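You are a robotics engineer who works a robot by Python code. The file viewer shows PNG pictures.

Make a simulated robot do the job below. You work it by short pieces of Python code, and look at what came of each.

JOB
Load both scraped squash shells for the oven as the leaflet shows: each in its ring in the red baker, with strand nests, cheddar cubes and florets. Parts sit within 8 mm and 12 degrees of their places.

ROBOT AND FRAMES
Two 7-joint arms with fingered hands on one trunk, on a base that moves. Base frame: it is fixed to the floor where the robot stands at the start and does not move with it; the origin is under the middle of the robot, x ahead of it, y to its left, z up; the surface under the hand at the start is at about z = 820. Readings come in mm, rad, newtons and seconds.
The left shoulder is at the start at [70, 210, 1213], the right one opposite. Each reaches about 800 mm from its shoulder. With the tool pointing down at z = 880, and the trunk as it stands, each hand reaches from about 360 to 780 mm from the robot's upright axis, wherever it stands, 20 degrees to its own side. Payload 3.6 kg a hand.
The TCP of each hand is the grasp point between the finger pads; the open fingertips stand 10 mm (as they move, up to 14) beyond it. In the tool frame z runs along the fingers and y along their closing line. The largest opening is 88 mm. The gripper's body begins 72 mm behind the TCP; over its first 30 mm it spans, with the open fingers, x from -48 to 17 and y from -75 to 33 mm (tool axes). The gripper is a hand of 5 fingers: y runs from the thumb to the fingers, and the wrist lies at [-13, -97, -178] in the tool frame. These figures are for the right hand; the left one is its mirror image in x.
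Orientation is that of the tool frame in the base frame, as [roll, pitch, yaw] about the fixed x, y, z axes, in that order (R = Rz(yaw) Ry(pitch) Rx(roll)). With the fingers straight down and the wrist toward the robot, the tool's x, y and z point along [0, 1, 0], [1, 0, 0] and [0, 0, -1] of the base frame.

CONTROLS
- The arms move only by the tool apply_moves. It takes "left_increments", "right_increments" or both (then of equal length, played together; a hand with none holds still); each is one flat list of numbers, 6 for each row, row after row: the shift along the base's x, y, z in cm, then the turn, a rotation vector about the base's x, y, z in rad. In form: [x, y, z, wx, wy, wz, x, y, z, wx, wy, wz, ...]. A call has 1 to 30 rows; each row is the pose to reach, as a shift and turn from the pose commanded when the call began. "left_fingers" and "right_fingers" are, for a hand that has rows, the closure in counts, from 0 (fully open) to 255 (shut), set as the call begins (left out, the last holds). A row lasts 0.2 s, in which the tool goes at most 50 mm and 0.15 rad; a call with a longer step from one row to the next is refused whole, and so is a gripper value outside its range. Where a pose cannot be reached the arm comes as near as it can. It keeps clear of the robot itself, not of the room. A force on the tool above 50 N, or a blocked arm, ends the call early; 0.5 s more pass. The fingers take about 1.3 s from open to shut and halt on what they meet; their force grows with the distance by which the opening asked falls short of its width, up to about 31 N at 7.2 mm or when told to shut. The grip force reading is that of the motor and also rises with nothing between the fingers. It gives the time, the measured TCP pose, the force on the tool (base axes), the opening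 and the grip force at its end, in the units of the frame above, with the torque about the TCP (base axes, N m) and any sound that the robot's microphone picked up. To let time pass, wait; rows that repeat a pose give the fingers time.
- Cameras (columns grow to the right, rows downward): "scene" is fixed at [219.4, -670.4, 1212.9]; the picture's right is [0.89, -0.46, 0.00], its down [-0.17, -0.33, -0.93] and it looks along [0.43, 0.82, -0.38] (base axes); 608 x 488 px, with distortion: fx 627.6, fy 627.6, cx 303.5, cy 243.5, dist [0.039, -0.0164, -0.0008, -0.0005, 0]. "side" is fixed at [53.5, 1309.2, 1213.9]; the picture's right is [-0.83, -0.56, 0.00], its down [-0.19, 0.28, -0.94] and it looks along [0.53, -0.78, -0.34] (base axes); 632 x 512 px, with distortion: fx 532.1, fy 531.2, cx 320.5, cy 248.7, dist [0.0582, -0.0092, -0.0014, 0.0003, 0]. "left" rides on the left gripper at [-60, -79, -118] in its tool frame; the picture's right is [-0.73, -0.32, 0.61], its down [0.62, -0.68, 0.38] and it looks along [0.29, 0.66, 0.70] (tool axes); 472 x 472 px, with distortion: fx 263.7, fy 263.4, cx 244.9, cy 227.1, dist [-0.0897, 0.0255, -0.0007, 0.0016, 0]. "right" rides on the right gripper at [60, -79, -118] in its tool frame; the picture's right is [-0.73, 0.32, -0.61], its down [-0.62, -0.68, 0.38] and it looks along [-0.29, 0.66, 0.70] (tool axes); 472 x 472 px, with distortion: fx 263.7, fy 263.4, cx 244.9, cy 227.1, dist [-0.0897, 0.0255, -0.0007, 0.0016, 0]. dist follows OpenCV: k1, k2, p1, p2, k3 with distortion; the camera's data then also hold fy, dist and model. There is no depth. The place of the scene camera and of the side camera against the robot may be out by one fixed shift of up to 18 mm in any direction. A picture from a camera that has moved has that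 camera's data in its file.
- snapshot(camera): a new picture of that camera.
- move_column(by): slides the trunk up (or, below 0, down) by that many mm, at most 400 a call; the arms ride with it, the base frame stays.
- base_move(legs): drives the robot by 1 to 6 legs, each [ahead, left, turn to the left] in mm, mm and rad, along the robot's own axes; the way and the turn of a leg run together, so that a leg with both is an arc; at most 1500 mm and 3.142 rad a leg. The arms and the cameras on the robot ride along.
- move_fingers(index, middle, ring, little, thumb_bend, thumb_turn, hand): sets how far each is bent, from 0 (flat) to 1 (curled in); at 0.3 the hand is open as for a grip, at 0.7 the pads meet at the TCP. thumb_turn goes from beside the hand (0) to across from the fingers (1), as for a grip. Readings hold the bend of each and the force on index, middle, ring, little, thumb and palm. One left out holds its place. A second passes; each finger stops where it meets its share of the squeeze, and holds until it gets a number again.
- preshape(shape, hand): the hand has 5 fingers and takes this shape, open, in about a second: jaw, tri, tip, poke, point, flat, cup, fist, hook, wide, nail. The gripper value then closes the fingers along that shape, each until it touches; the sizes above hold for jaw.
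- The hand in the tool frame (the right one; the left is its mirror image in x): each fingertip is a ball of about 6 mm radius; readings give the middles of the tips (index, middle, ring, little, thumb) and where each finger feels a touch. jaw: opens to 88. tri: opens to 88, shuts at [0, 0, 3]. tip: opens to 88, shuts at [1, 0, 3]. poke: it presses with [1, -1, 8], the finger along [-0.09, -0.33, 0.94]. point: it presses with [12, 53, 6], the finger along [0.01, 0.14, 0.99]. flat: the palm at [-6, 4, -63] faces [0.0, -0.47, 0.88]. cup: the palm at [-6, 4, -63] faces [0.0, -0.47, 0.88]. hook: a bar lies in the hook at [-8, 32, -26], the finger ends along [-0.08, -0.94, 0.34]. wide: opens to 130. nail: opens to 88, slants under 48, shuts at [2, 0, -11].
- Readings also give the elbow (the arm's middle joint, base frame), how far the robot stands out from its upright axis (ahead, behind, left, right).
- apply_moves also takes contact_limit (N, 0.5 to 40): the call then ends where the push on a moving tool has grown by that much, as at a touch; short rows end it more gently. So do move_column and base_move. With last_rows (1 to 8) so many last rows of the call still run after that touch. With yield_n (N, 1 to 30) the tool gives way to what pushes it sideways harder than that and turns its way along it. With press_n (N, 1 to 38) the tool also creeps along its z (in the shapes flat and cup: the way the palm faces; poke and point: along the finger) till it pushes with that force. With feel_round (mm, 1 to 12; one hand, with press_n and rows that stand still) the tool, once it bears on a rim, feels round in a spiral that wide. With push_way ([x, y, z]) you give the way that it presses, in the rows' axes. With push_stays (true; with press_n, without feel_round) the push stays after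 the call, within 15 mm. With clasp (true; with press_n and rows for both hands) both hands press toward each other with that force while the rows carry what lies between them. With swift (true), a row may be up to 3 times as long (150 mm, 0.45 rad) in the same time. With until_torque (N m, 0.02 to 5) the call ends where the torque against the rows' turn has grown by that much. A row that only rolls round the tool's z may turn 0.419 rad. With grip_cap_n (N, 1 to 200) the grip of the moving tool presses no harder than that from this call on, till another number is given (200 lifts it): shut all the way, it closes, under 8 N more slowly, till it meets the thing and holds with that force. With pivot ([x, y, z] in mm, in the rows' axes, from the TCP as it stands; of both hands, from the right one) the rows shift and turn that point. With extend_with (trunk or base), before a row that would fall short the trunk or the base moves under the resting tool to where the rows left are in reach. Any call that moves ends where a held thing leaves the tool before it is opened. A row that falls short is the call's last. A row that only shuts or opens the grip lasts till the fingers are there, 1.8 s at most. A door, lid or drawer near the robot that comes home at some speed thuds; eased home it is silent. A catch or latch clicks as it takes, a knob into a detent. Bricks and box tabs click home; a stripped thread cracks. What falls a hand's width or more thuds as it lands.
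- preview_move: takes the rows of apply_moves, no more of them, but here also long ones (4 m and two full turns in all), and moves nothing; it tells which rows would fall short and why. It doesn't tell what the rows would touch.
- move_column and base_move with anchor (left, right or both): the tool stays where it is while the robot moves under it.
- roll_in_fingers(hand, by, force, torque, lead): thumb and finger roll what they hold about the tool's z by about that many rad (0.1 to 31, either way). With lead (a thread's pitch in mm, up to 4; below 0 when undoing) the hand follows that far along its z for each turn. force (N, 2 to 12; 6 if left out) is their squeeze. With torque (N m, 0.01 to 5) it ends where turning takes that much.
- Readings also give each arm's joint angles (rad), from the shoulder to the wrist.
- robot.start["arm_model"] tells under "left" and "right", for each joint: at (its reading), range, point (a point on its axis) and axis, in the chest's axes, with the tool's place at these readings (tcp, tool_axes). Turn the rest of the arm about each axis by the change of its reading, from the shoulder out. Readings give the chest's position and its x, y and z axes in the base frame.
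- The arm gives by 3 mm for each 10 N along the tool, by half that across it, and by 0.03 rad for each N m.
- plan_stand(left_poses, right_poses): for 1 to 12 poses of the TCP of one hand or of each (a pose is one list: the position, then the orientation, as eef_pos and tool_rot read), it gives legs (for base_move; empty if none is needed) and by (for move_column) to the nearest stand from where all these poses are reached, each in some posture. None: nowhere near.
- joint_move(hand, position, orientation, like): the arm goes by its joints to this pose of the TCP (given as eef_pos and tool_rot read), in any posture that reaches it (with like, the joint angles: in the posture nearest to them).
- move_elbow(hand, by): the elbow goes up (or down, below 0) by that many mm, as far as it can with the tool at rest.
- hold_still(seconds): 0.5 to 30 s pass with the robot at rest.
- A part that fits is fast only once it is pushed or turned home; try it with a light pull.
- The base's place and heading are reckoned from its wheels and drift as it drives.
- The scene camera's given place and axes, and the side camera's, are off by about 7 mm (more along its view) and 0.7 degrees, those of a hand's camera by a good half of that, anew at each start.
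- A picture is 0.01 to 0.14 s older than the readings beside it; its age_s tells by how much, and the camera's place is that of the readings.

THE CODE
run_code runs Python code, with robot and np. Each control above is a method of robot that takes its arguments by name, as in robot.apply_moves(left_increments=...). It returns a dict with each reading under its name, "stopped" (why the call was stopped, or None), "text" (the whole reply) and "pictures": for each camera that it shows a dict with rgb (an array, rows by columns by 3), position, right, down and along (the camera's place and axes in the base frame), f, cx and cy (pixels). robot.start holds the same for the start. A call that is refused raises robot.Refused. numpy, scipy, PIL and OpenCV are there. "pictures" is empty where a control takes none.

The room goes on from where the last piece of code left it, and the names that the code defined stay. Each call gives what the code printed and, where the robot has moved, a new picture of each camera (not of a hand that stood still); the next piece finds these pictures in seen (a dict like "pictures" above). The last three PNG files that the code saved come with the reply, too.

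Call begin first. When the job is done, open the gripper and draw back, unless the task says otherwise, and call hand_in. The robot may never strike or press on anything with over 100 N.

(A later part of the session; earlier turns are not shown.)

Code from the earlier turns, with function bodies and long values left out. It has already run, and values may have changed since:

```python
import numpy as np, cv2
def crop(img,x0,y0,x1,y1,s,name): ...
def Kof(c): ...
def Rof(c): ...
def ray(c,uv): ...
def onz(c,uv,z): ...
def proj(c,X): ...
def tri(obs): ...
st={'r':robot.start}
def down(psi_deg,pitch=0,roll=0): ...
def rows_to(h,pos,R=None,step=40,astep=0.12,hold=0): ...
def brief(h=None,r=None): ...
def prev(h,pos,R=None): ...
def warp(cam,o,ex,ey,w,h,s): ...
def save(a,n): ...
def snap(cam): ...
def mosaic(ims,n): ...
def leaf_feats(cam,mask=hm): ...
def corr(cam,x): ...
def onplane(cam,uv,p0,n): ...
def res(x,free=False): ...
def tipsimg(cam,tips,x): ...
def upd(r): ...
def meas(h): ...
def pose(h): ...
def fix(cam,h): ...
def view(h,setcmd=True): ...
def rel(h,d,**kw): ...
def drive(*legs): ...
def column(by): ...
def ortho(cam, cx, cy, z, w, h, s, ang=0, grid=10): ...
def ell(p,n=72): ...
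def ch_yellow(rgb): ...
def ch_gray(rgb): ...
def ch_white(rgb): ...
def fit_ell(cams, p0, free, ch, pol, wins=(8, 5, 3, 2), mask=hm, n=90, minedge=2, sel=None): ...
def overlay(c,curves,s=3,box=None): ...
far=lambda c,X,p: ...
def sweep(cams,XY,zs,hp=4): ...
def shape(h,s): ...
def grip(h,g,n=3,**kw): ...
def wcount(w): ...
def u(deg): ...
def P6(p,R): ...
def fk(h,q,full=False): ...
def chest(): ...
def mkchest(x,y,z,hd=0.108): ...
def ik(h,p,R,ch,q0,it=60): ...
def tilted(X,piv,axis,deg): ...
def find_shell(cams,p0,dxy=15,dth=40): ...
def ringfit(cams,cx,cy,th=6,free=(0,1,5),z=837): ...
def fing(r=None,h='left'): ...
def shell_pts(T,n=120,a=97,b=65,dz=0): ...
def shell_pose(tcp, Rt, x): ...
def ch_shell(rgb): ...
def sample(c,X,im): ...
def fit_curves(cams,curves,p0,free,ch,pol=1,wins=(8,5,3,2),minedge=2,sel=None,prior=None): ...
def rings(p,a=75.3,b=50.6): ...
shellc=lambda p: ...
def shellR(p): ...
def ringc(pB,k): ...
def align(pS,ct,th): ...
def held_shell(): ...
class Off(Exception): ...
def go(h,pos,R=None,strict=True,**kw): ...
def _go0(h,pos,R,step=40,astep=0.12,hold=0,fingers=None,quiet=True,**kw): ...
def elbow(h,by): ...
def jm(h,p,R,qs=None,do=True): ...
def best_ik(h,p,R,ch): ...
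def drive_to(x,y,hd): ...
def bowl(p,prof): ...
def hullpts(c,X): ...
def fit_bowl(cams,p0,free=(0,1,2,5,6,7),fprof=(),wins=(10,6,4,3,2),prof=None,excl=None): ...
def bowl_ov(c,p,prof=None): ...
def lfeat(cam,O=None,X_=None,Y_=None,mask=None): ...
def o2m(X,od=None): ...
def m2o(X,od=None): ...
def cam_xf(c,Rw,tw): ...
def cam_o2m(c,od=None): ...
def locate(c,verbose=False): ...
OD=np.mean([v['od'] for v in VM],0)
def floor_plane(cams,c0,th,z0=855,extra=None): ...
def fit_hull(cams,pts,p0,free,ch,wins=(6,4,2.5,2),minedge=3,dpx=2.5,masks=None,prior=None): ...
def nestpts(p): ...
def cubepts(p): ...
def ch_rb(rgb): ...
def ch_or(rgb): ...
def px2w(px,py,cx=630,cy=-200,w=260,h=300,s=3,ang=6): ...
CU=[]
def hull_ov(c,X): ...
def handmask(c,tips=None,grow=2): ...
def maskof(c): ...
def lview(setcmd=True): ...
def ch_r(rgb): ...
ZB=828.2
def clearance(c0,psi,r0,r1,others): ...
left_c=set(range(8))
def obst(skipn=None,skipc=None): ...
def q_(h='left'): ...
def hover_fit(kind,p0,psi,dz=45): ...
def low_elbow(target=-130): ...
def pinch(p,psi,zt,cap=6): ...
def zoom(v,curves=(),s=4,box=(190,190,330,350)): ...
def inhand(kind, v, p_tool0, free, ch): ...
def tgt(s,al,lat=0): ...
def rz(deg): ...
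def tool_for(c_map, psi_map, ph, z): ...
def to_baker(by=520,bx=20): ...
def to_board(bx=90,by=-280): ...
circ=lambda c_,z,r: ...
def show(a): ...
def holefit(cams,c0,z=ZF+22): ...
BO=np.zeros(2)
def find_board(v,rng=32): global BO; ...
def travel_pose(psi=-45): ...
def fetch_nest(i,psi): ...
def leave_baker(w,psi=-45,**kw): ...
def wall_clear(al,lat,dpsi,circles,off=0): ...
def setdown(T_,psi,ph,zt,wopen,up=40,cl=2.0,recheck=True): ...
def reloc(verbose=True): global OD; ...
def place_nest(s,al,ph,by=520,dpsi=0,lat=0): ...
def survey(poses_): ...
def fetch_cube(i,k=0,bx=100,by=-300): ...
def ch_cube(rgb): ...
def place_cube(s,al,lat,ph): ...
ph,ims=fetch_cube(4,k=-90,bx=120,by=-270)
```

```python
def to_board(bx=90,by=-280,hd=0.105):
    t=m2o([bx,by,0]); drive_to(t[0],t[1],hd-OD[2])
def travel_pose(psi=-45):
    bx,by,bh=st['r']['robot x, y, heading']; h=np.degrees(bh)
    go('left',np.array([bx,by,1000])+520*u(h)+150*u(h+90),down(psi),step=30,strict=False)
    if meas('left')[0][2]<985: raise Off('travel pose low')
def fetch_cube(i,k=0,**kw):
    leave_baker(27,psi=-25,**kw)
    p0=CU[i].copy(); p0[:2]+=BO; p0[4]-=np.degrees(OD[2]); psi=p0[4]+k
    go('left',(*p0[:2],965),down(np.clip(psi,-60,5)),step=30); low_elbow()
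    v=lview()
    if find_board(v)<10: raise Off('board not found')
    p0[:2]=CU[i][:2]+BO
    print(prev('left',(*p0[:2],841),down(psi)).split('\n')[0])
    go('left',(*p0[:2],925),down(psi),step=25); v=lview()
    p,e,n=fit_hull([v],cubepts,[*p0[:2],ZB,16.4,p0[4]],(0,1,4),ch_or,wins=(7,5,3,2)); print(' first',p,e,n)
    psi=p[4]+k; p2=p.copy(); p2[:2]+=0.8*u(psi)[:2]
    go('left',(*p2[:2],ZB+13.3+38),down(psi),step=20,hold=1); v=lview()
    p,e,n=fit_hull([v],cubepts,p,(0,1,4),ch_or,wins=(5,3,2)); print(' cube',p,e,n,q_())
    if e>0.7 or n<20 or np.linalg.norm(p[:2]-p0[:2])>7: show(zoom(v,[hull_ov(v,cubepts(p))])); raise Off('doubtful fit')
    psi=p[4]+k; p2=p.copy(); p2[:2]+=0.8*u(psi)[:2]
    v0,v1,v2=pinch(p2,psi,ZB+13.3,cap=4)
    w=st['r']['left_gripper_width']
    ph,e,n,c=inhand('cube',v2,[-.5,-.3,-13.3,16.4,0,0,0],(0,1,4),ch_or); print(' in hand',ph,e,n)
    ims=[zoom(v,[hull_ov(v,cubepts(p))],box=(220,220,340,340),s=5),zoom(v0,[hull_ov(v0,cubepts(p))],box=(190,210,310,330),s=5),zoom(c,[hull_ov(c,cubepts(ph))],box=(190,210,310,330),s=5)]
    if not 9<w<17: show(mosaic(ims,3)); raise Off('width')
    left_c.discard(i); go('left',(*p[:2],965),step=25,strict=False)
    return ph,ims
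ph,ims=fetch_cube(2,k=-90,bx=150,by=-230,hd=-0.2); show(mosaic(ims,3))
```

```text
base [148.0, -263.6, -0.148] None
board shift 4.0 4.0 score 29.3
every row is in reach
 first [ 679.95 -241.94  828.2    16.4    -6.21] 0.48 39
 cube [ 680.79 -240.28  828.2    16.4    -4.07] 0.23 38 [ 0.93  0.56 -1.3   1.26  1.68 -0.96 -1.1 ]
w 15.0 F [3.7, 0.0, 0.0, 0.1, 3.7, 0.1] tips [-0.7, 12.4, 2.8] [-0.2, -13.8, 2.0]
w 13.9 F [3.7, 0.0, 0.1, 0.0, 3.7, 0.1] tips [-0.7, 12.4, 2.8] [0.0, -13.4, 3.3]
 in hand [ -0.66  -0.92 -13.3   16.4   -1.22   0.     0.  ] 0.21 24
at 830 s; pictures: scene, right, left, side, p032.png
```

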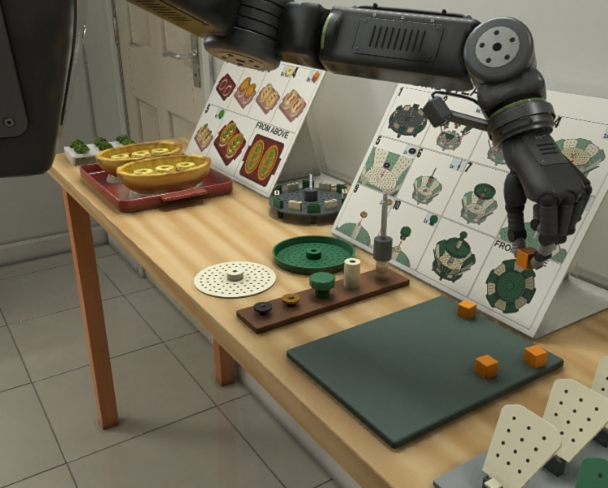

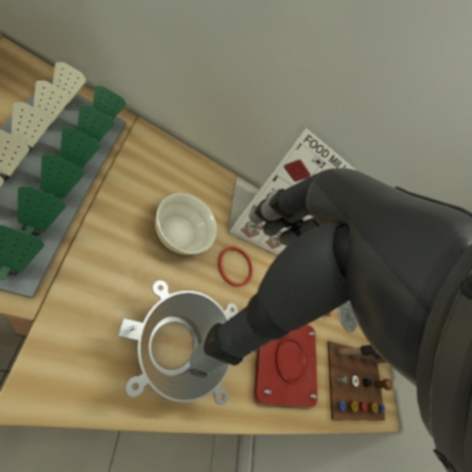

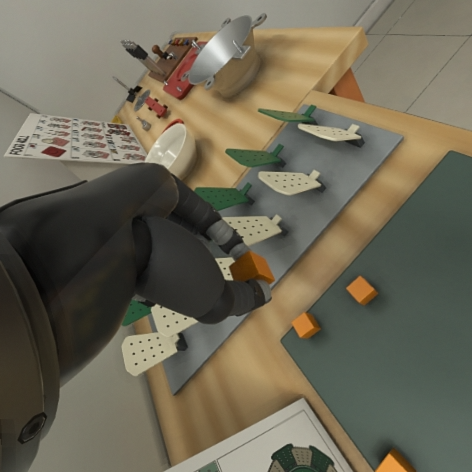

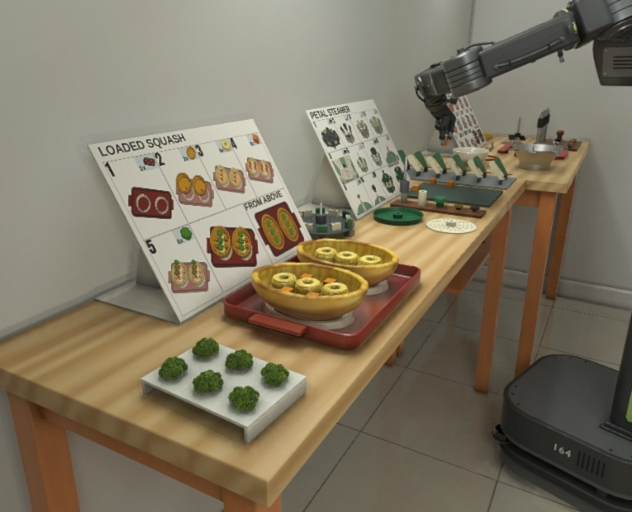

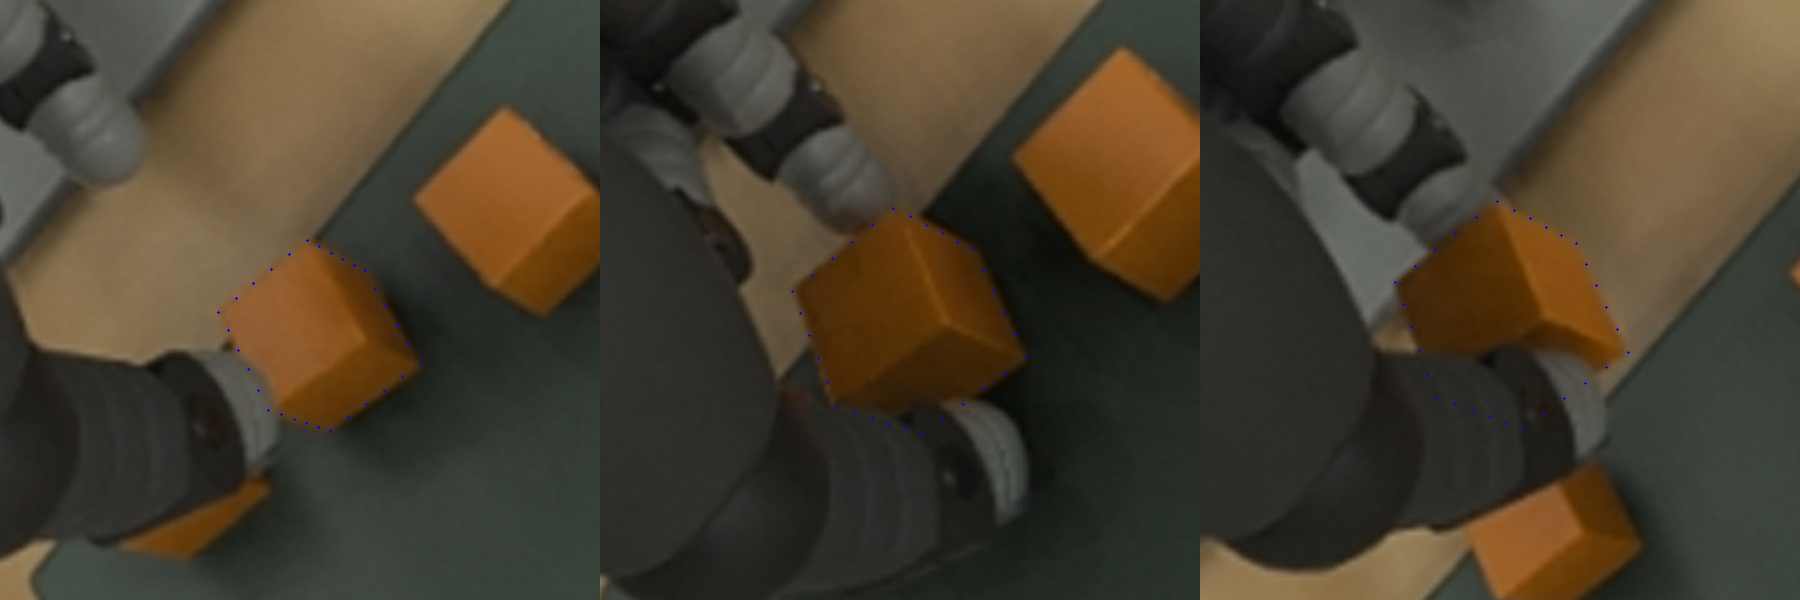

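```python
show(mosaic(place_cube('A',-22.2,30.3,ph),3))
```

```text
base [-34.6, 376.9, 0.173] None
n 761 rms 0.16 od [ 55.33 -13.67] -2.66 dz -0.5 tilt [1.2 1. ]
n 888 rms 0.18 od [ 54.34 -12.79] -2.64 dz -1.2 tilt [ 0.3 -0.2]
n 766 rms 0.19 od [ 55.5  -13.59] -2.74 dz -0.1 tilt [ 1.4 -0.8]
[ 0.8   0.69 -1.29  1.8   0.34 -1.19  1.21] [157.7, 801.4, 1127.2]
 in hand now [-0.43 -0.35  1.06] 0.22 24
  at +6: part off by [-0.11 -1.05] z 5.4 n 622
  stop: stopped in row 6 (left hand): the force on the tool changed by as much as was asked; the c
  down at z 866.9 of 866.6 F [-1.0, -0.5, 0.7] [3.9, 0.1, 0.0, 0.0, 3.8, 0.0]
  open 19.9 [0.1, 0.0, 0.0, 0.0, 0.0, 0.0]
n 909 rms 0.18 od [ 53.53 -12.61] -2.65 dz -0.9 tilt [-0.2 -0.6]
cube [510.72 586.83 853.3   16.3    5.86] err [0.37 1.82] -0.1 0.36 28
at 849 s; pictures: scene, right, left, side, p033.png
```

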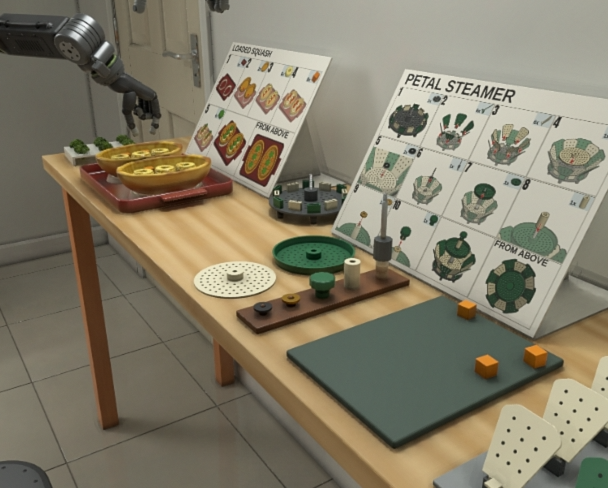

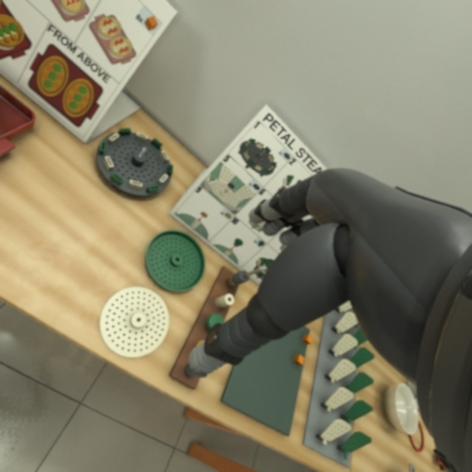

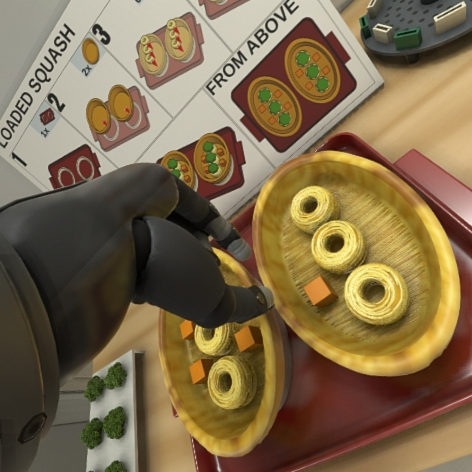

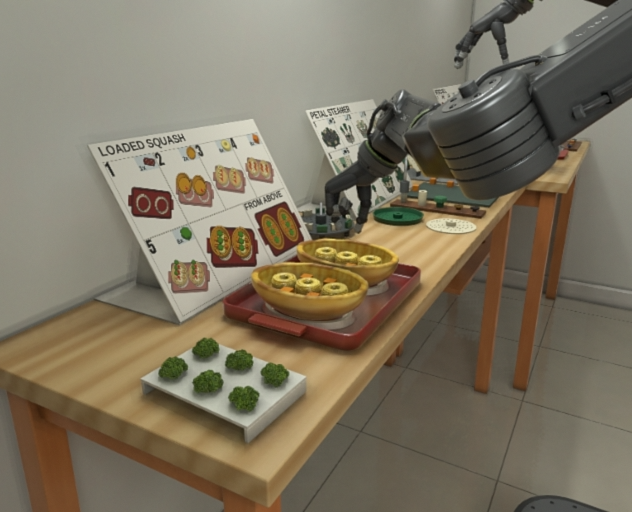

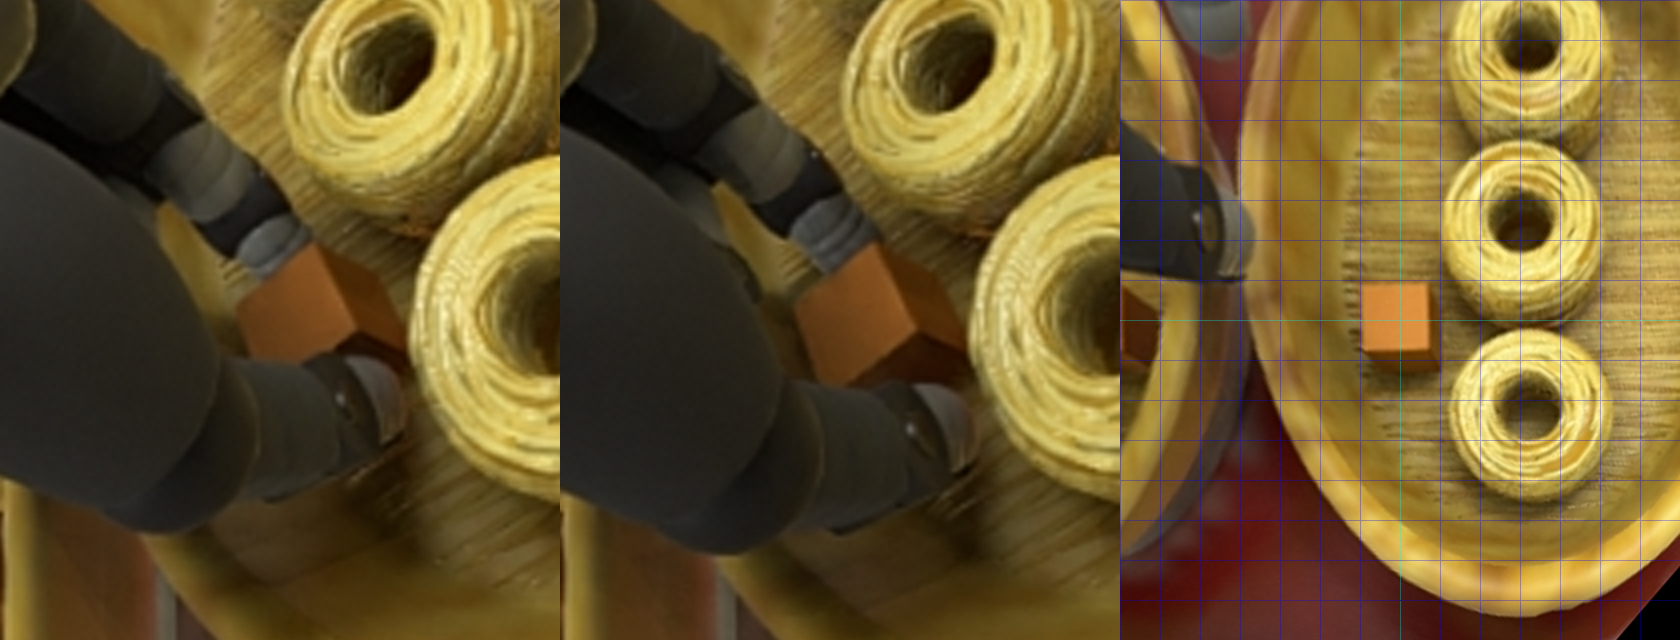

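```python
ph,ims=fetch_cube(3,bx=130,by=-330); show(mosaic(ims,3))
show(mosaic(place_cube('A',22.2,30.0,ph),3))
```

```text
base [109.0, -334.8, 0.125] None
board shift 0.0 2.0 score 32.4
every row is in reach
 first [ 646.87 -234.67  828.2    16.4     3.19] 0.25 39
 cube [ 647.89 -235.44  828.2    16.4     4.29] 0.21 38 [ 0.87  0.39 -1.38  1.51  0.33 -1.14  1.21]
w 7.4 F [7.0, 0.0, 0.0, 0.0, 5.8, 0.1] tips [-0.6, 12.1, 3.9] [0.1, -12.6, 2.6]
w 7.3 F [5.6, 0.1, 0.0, 0.0, 5.6, 0.0] tips [-0.6, 12.1, 3.9] [0.1, -12.6, 2.6]
 in hand [  0.39   2.62 -13.3   16.4    0.78   0.     0.  ] 0.12 19
Traceback (most recent call last):
  File "code82", line 2, in <module>
    ph,ims=fetch_cube(3,bx=130,by=-330); show(mosaic(ims,3))
           ~~~~~~~~~~^^^^^^^^^^^^^^^^^^
  File "code80", line 27, in fetch_cube
    if not 9<w<17: show(mosaic(ims,3)); raise Off('width')
                                        ^^^^^^^^^^^^^^^^^^
Off: width
at 869 s; pictures: scene, right, left, side, p034.png
```

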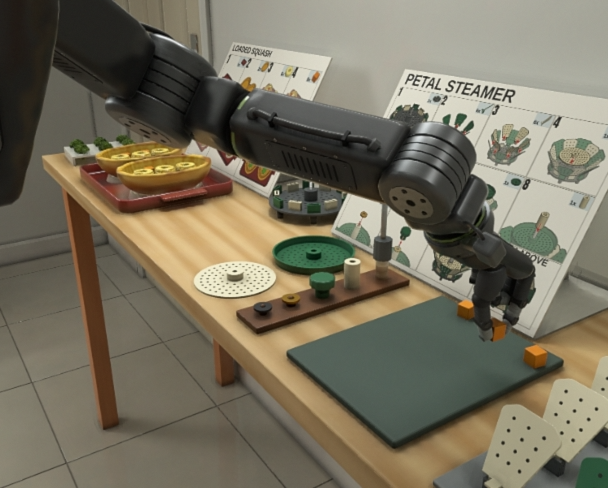

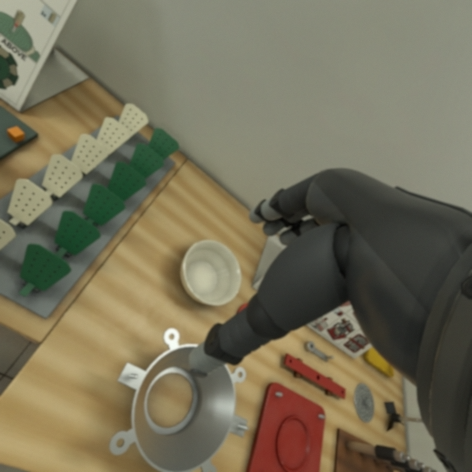

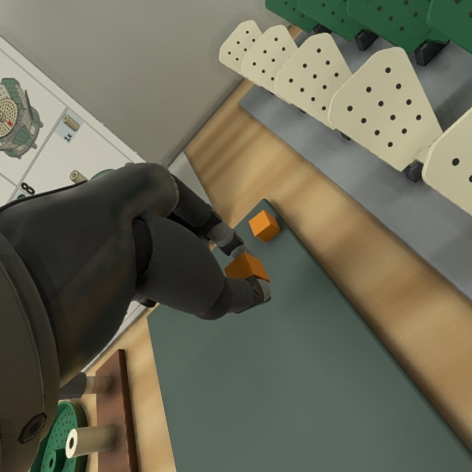

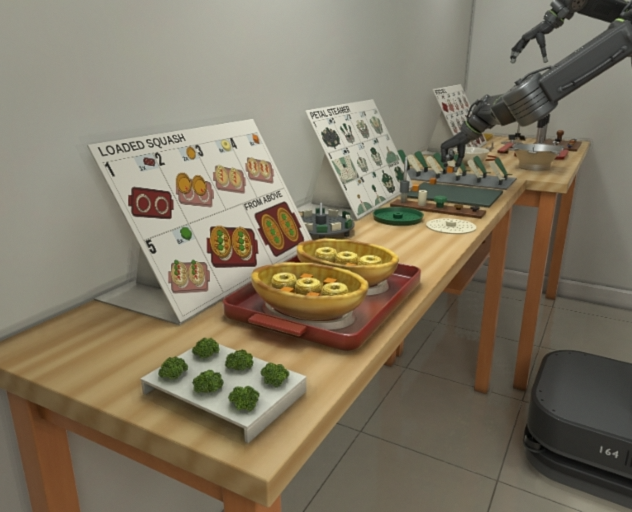

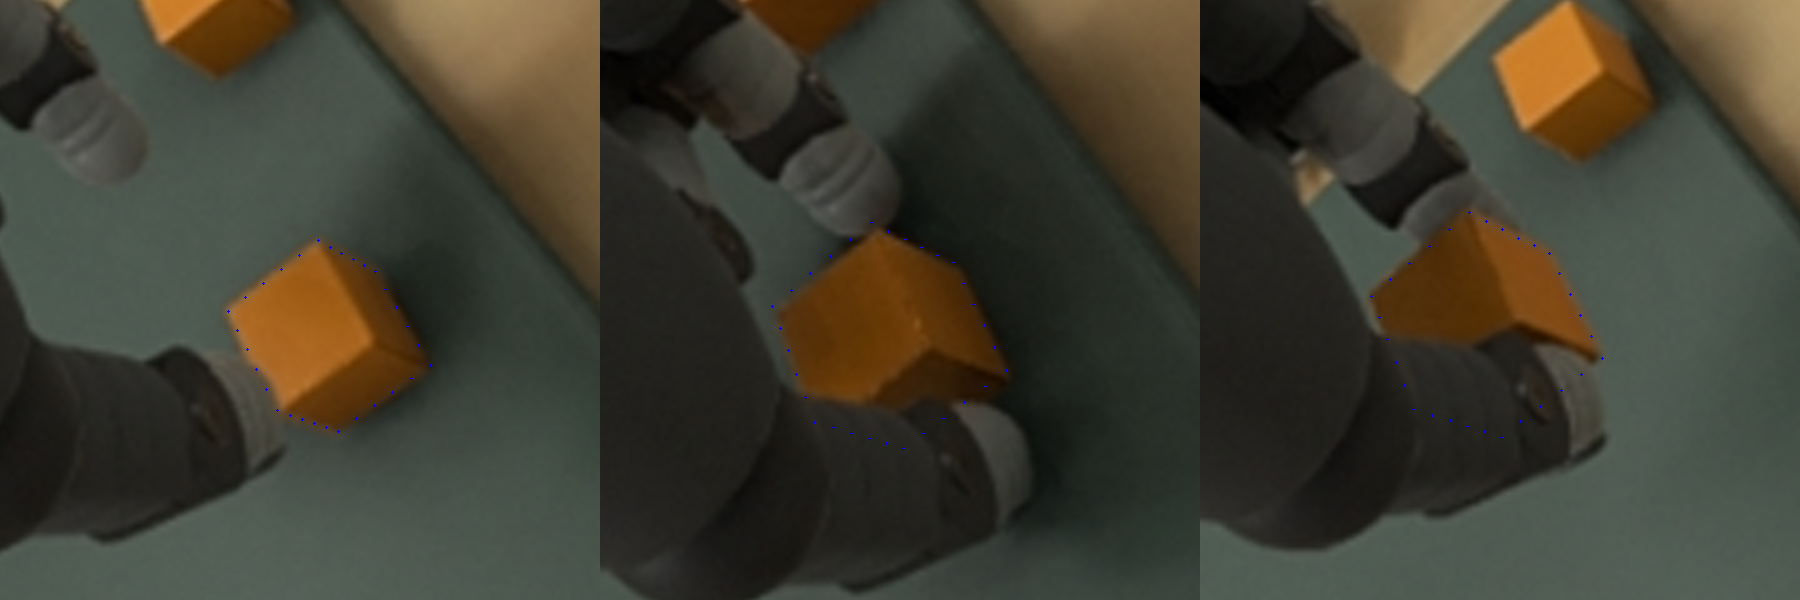

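```python
v=lview(False); ph,e,n,c=inhand('cube',v,[.4,2.6,-13.3,16.4,0,0,0],(0,1,4),ch_or); print(ph,e,n)
left_c.discard(3); p,R=pose('left'); go('left',(p[0],p[1],965),step=25,strict=False)
show(mosaic(place_cube('A',-22.2,-30.4,ph),3))
```

```text
[  0.41   2.62 -13.3   16.4    1.23   0.     0.  ] 0.18 19
base [-26.2, 385.2, 0.143] None
n 389 rms 0.18 od [ 58.04 -18.84] -3.0 dz -0.1 tilt [-1.6  0.5]
n 780 rms 0.19 od [ 57.98 -17.73] -2.86 dz -0.2 tilt [ 0.5 -0.4]
n 596 rms 0.19 od [ 57.6  -18.22] -2.94 dz 0.6 tilt [-0.3 -1.3]
[ 0.88  0.59 -1.43  1.81  0.32 -1.25  1.35] [202.2, 778.3, 1128.4]
 in hand now [0.42 2.87 0.46] 0.16 18
  at +6: part off by [0.36 0.3 ] z 6.0 n 534
  down at z 867.0 of 866.6 F [-1.1, 0.9, 0.0] [5.4, 0.1, 0.0, 0.1, 5.4, 0.0]
  open 21.9 [0.0, 0.0, 0.1, 0.0, 0.0, 0.0]
n 770 rms 0.18 od [ 58.09 -17.52] -2.98 dz -0.8 tilt [ 1.7 -0.1]
cube [516.76 524.03 853.3   16.3    6.1 ] err [ 0.06 -0.61] 0.1 0.44 28
at 889 s; pictures: scene, right, left, side, p035.png
```

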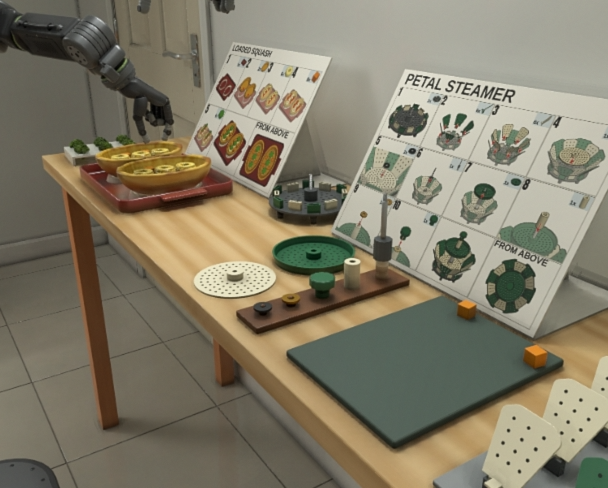

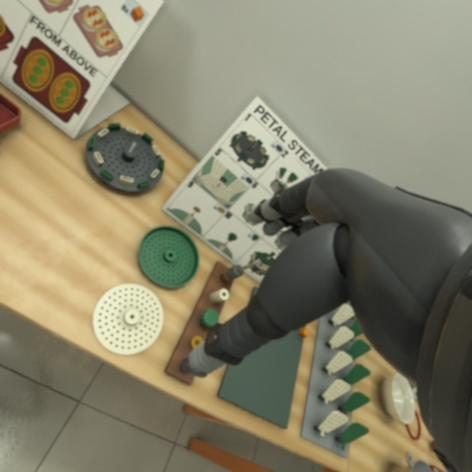

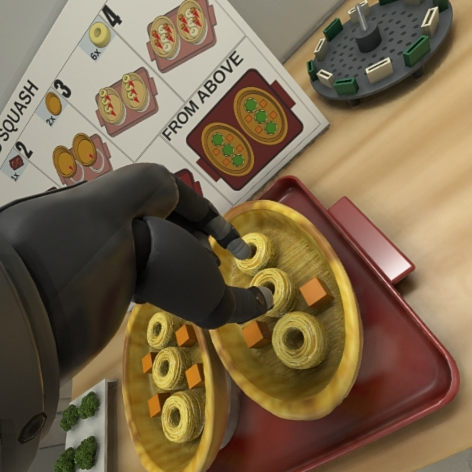

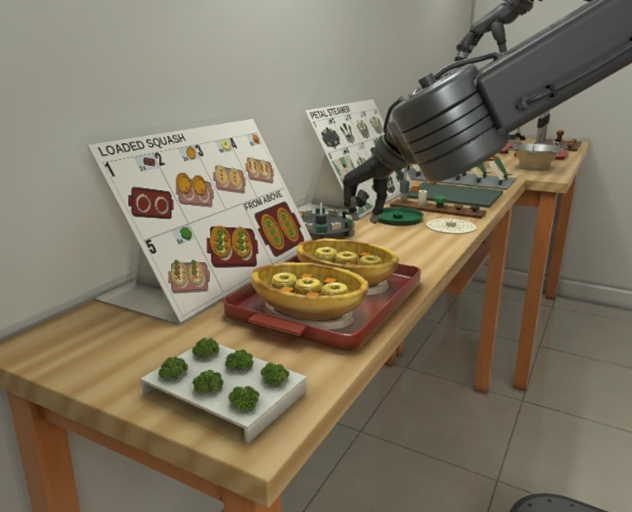

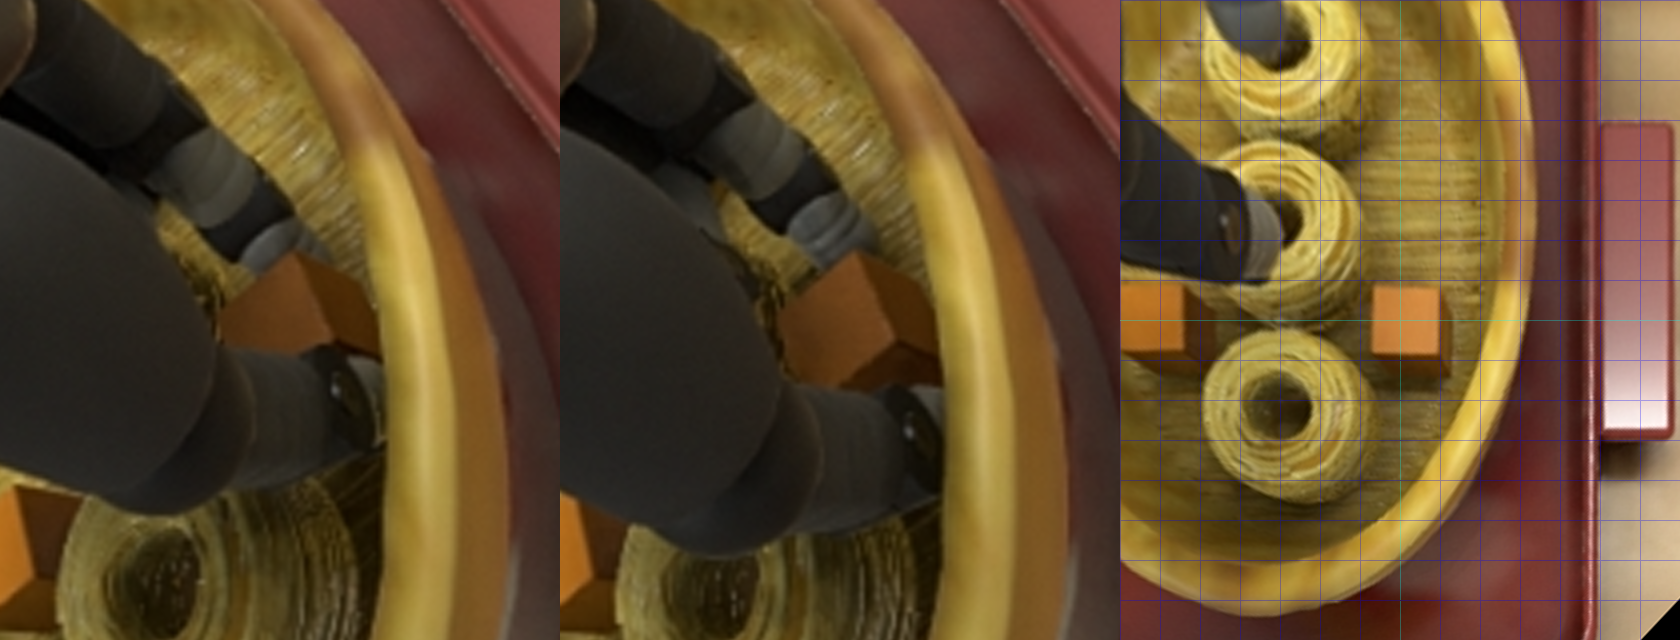

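```python
import inspect
try:
    ph,ims=fetch_cube(1,bx=170,by=-330)
    show(mosaic(ims,3))
except Off as e:
    print('OFF',e); brief('left')
```

```text
base [156.0, -322.1, 0.148] None
board shift -2.0 6.0 score 27.3
every row is in reach
 first [ 705.89 -234.98  828.2    16.4     0.17] 0.23 39
 cube [ 705.91 -234.13  828.2    16.4     0.37] 0.01 36 [ 0.97  0.32 -1.48  1.42  0.41 -1.07  1.2 ]
w 9.6 F [4.8, 0.0, 0.1, 0.1, 4.8, 0.0] tips [-0.9, 12.0, 4.0] [0.0, -13.2, 2.8]
w 9.6 F [4.7, 0.0, 0.1, 0.0, 4.6, 0.1] tips [-0.9, 12.0, 4.0] [0.0, -13.2, 2.8]
 in hand [  0.21   1.07 -13.3   16.4   -2.65   0.     0.  ] 0.19 20
at 910 s; pictures: scene, right, left, side, p036.png
```

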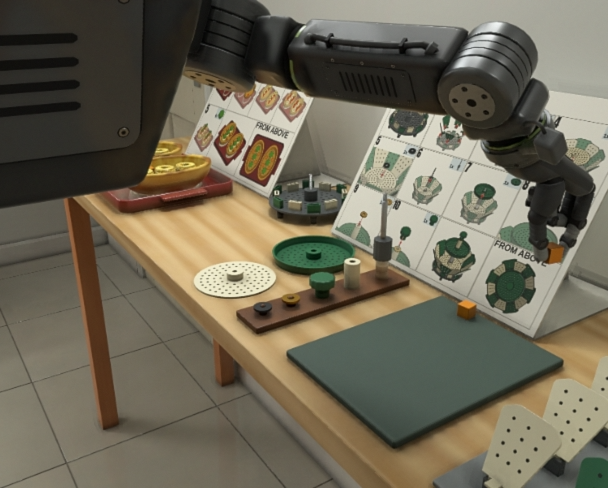

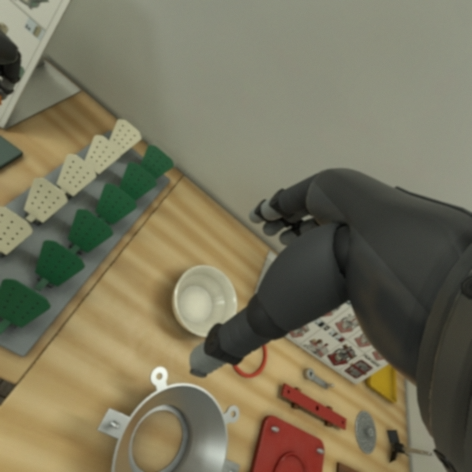

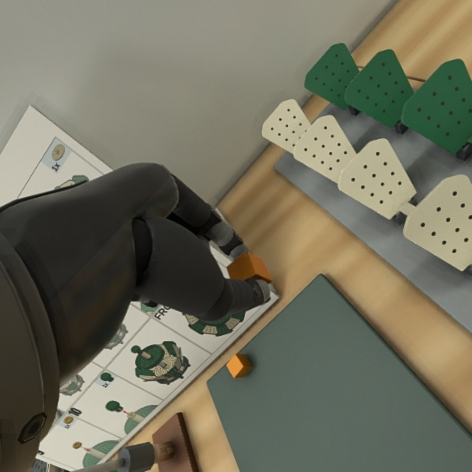

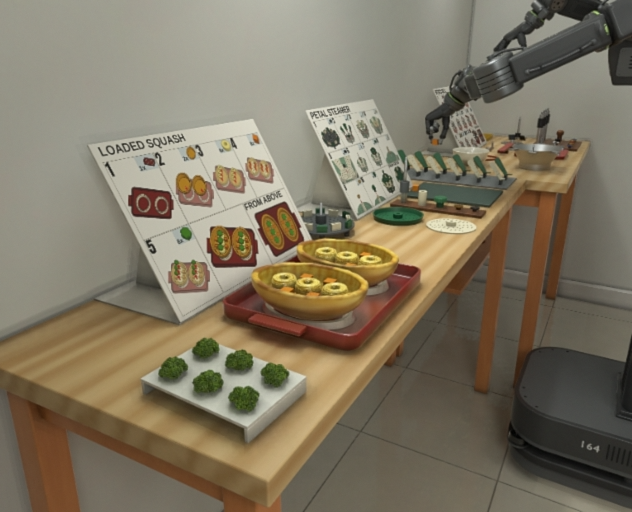

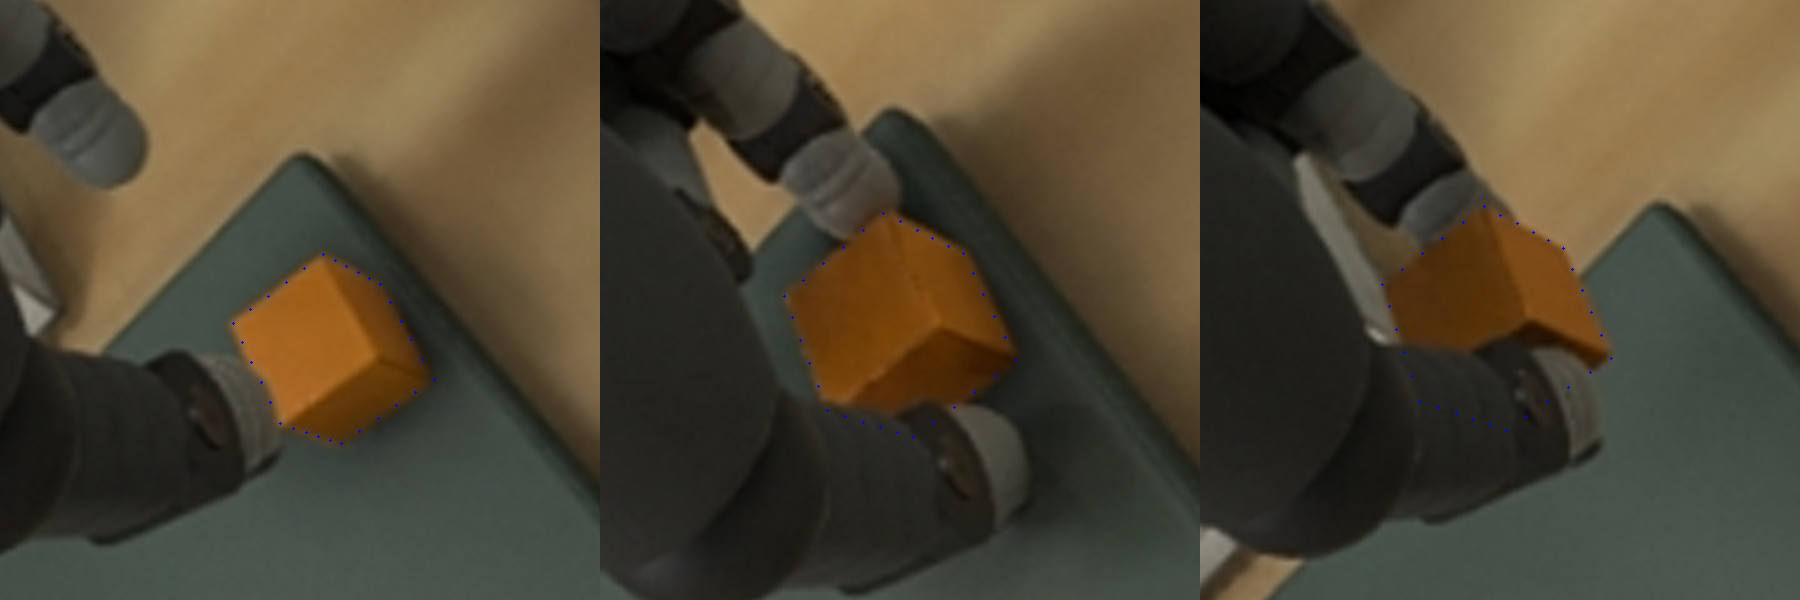

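```python
try:
    ims=place_cube('A',22.2,-31.4,ph)
    show(mosaic(ims,3))
except Off as e:
    print('OFF',e); brief('left')
```

```text
base [-38.0, 385.3, 0.148] None
n 322 rms 0.18 od [ 64.19 -24.45] -3.17 dz 0.1 tilt [1.9 1. ]
n 827 rms 0.19 od [ 64.32 -24.  ] -3.22 dz -0.2 tilt [ 1.4 -0.2]
n 630 rms 0.2 od [ 64.17 -23.66] -3.32 dz -0.1 tilt [ 0.1 -0.5]
[ 0.96  0.51 -1.44  1.61  0.39 -1.22  1.33] [212.0, 762.0, 1137.2]
 in hand now [-0.5   1.08 -2.12] 0.2 19
  at +6: part off by [ 1.07 -0.78] z 6.2 n 431
  stop: stopped in row 6 (left hand): the force on the tool changed by as much as was asked; the c
  down at z 866.4 of 866.6 F [0.1, 0.9, 0.9] [4.7, 0.0, 0.0, 0.0, 4.9, 0.1]
  open 22.3 [0.1, 0.0, 0.0, 0.1, 0.0, 0.0]
n 781 rms 0.18 od [ 64.79 -22.92] -3.26 dz 0.3 tilt [ 0.4 -1.5]
cube [561.72 528.36 853.3   16.3    8.74] err [0.76 0.06] 2.7 0.26 31
at 929 s; pictures: scene, right, left, side, p037.png
```

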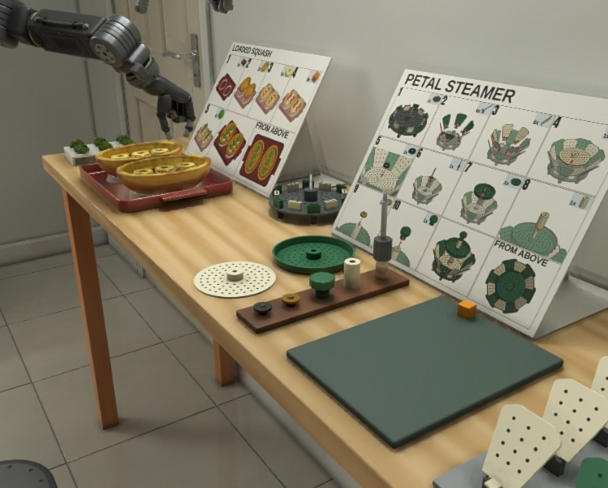

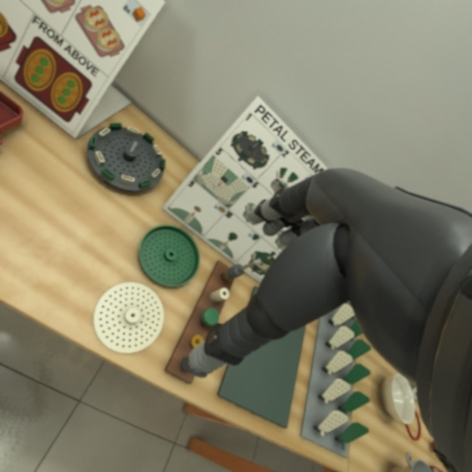

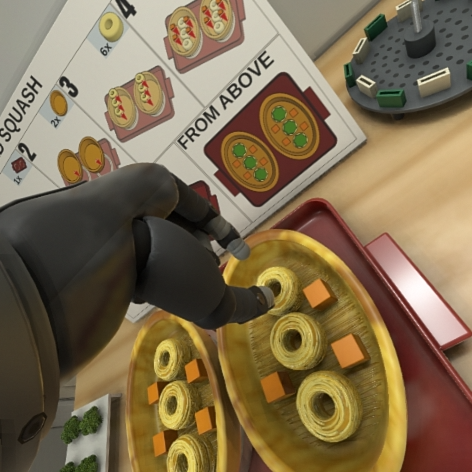

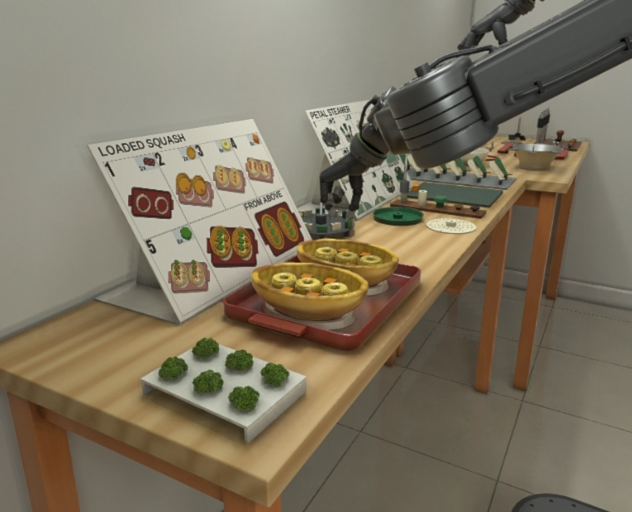

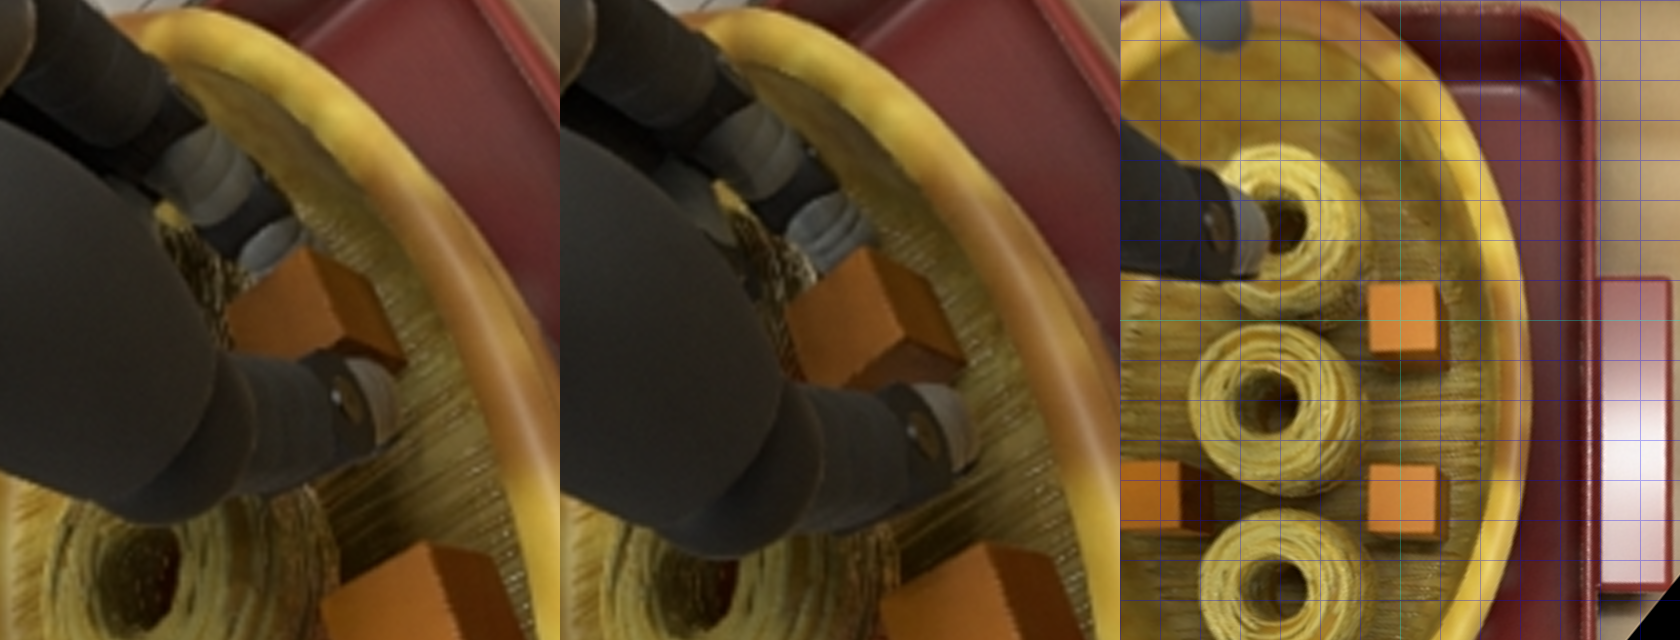

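```python
try:
    i=0
    leave_baker(27,psi=-25,bx=165,by=-270)
    p0=CU[i].copy(); p0[:2]+=BO; p0[4]-=np.degrees(OD[2]); print(p0,BO)
    go('left',(p0[0]-20,p0[1]-10,975),down(5),step=30); low_elbow()
    v=lview(); find_board(v)
    p0[:2]=CU[i][:2]+BO
    p,e,n=fit_hull([v],cubepts,[*p0[:2],ZB,16.4,p0[4]],(0,1,4),ch_or,wins=(7,5,3,2)); print(p0,p,e,n)
    print(prev('left',(*p[:2],841),down(p[4])).split('\n')[0])
    show(mosaic([overlay(v,[hull_ov(v,cubepts(p))],2),ortho(v,p[0],p[1],820,200,200,4,0)],2))
except Off as e:
    print('OFF',e); brief('left')
```

```text
base [160.6, -284.9, 0.175] None
[ 712.36 -115.2   829.83   16.58   16.51] [-4. 34.]
board shift 0.0 8.0 score 27.3
[ 712.36 -107.2   829.83   16.58   16.51] [ 707.44 -110.5   828.2    16.4    18.61] 0.25 31
every row is in reach
Traceback (most recent call last):
  File "code88", line 10, in <module>
    show(mosaic([overlay(v,[hull_ov(v,cubepts(p))],2),ortho(v,p[0],p[1],820,200,200,4,0)],2))
         ~~~~~~^^^^^^^^^^^^^^^^^^^^^^^^^^^^^^^^^^^^^^^^^^^^^^^^^^^^^^^^^^^^^^^^^^^^^^^^^^^^^
  File "code8", line 10, in mosaic
    return np.vstack([np.hstack(ims[i:i+n]) for i in range(0,len(ims),n)])
                      ~~~~~~~~~^^^^^^^^^^^^
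ValueError: all the input array dimensions except for the concatenation axis must match exactly, but along dimension 0, the array at index 0 has size 944 and the array at index 1 has size 800
at 938 s; pictures: scene, right, left, side
```

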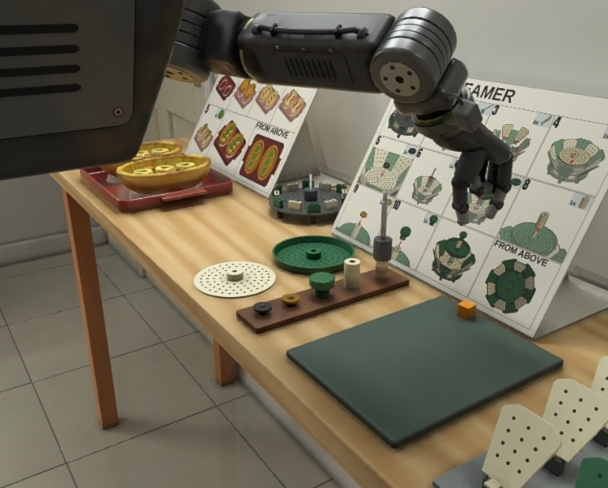

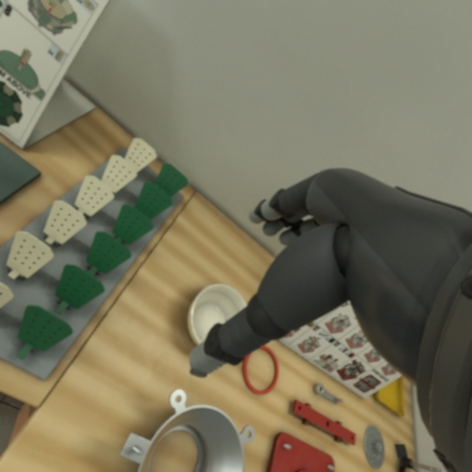

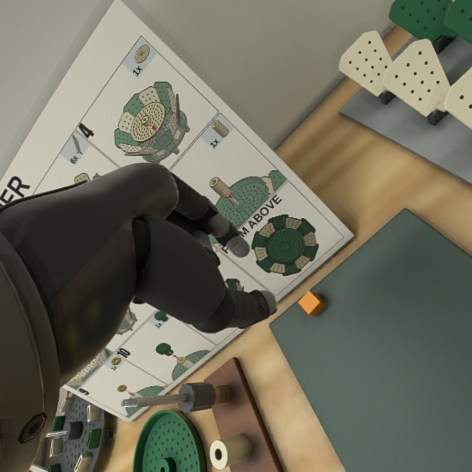

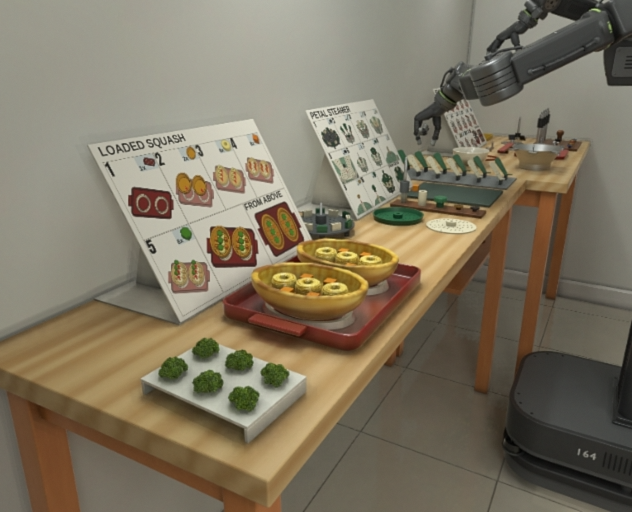

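```python
try:
    psi=p[4]
    go('left',(*p[:2],925),down(psi),step=20); v=lview()
    p,e,n=fit_hull([v],cubepts,p,(0,1,4),ch_or,wins=(7,5,3,2)); print(' first',p,e,n)
    psi=p[4]; p2=p.copy(); p2[:2]+=0.8*u(psi)[:2]
    go('left',(*p2[:2],ZB+13.3+38),down(psi),step=12,hold=1,contact_limit=3); v=lview()
    p,e,n=fit_hull([v],cubepts,p,(0,1,4),ch_or,wins=(5,3,2)); print(' cube',p,e,n,q_())
    show(mosaic([zoom(v,[hull_ov(v,cubepts(p))],box=(160,160,360,360),s=4),ortho(v,p[0],p[1],822,200,200,4,psi)],2))
except Off as e:
    print('OFF',e); brief('left')
```

```text
first [ 706.13 -110.61  828.2    16.4    19.88] 0.25 39
 cube [ 705.89 -110.78  828.2    16.4    17.8 ] 0.23 40 [ 0.91  0.42 -1.4   1.47  0.33 -1.23  1.39]
at 941 s; pictures: scene, left, side, p038.png
```

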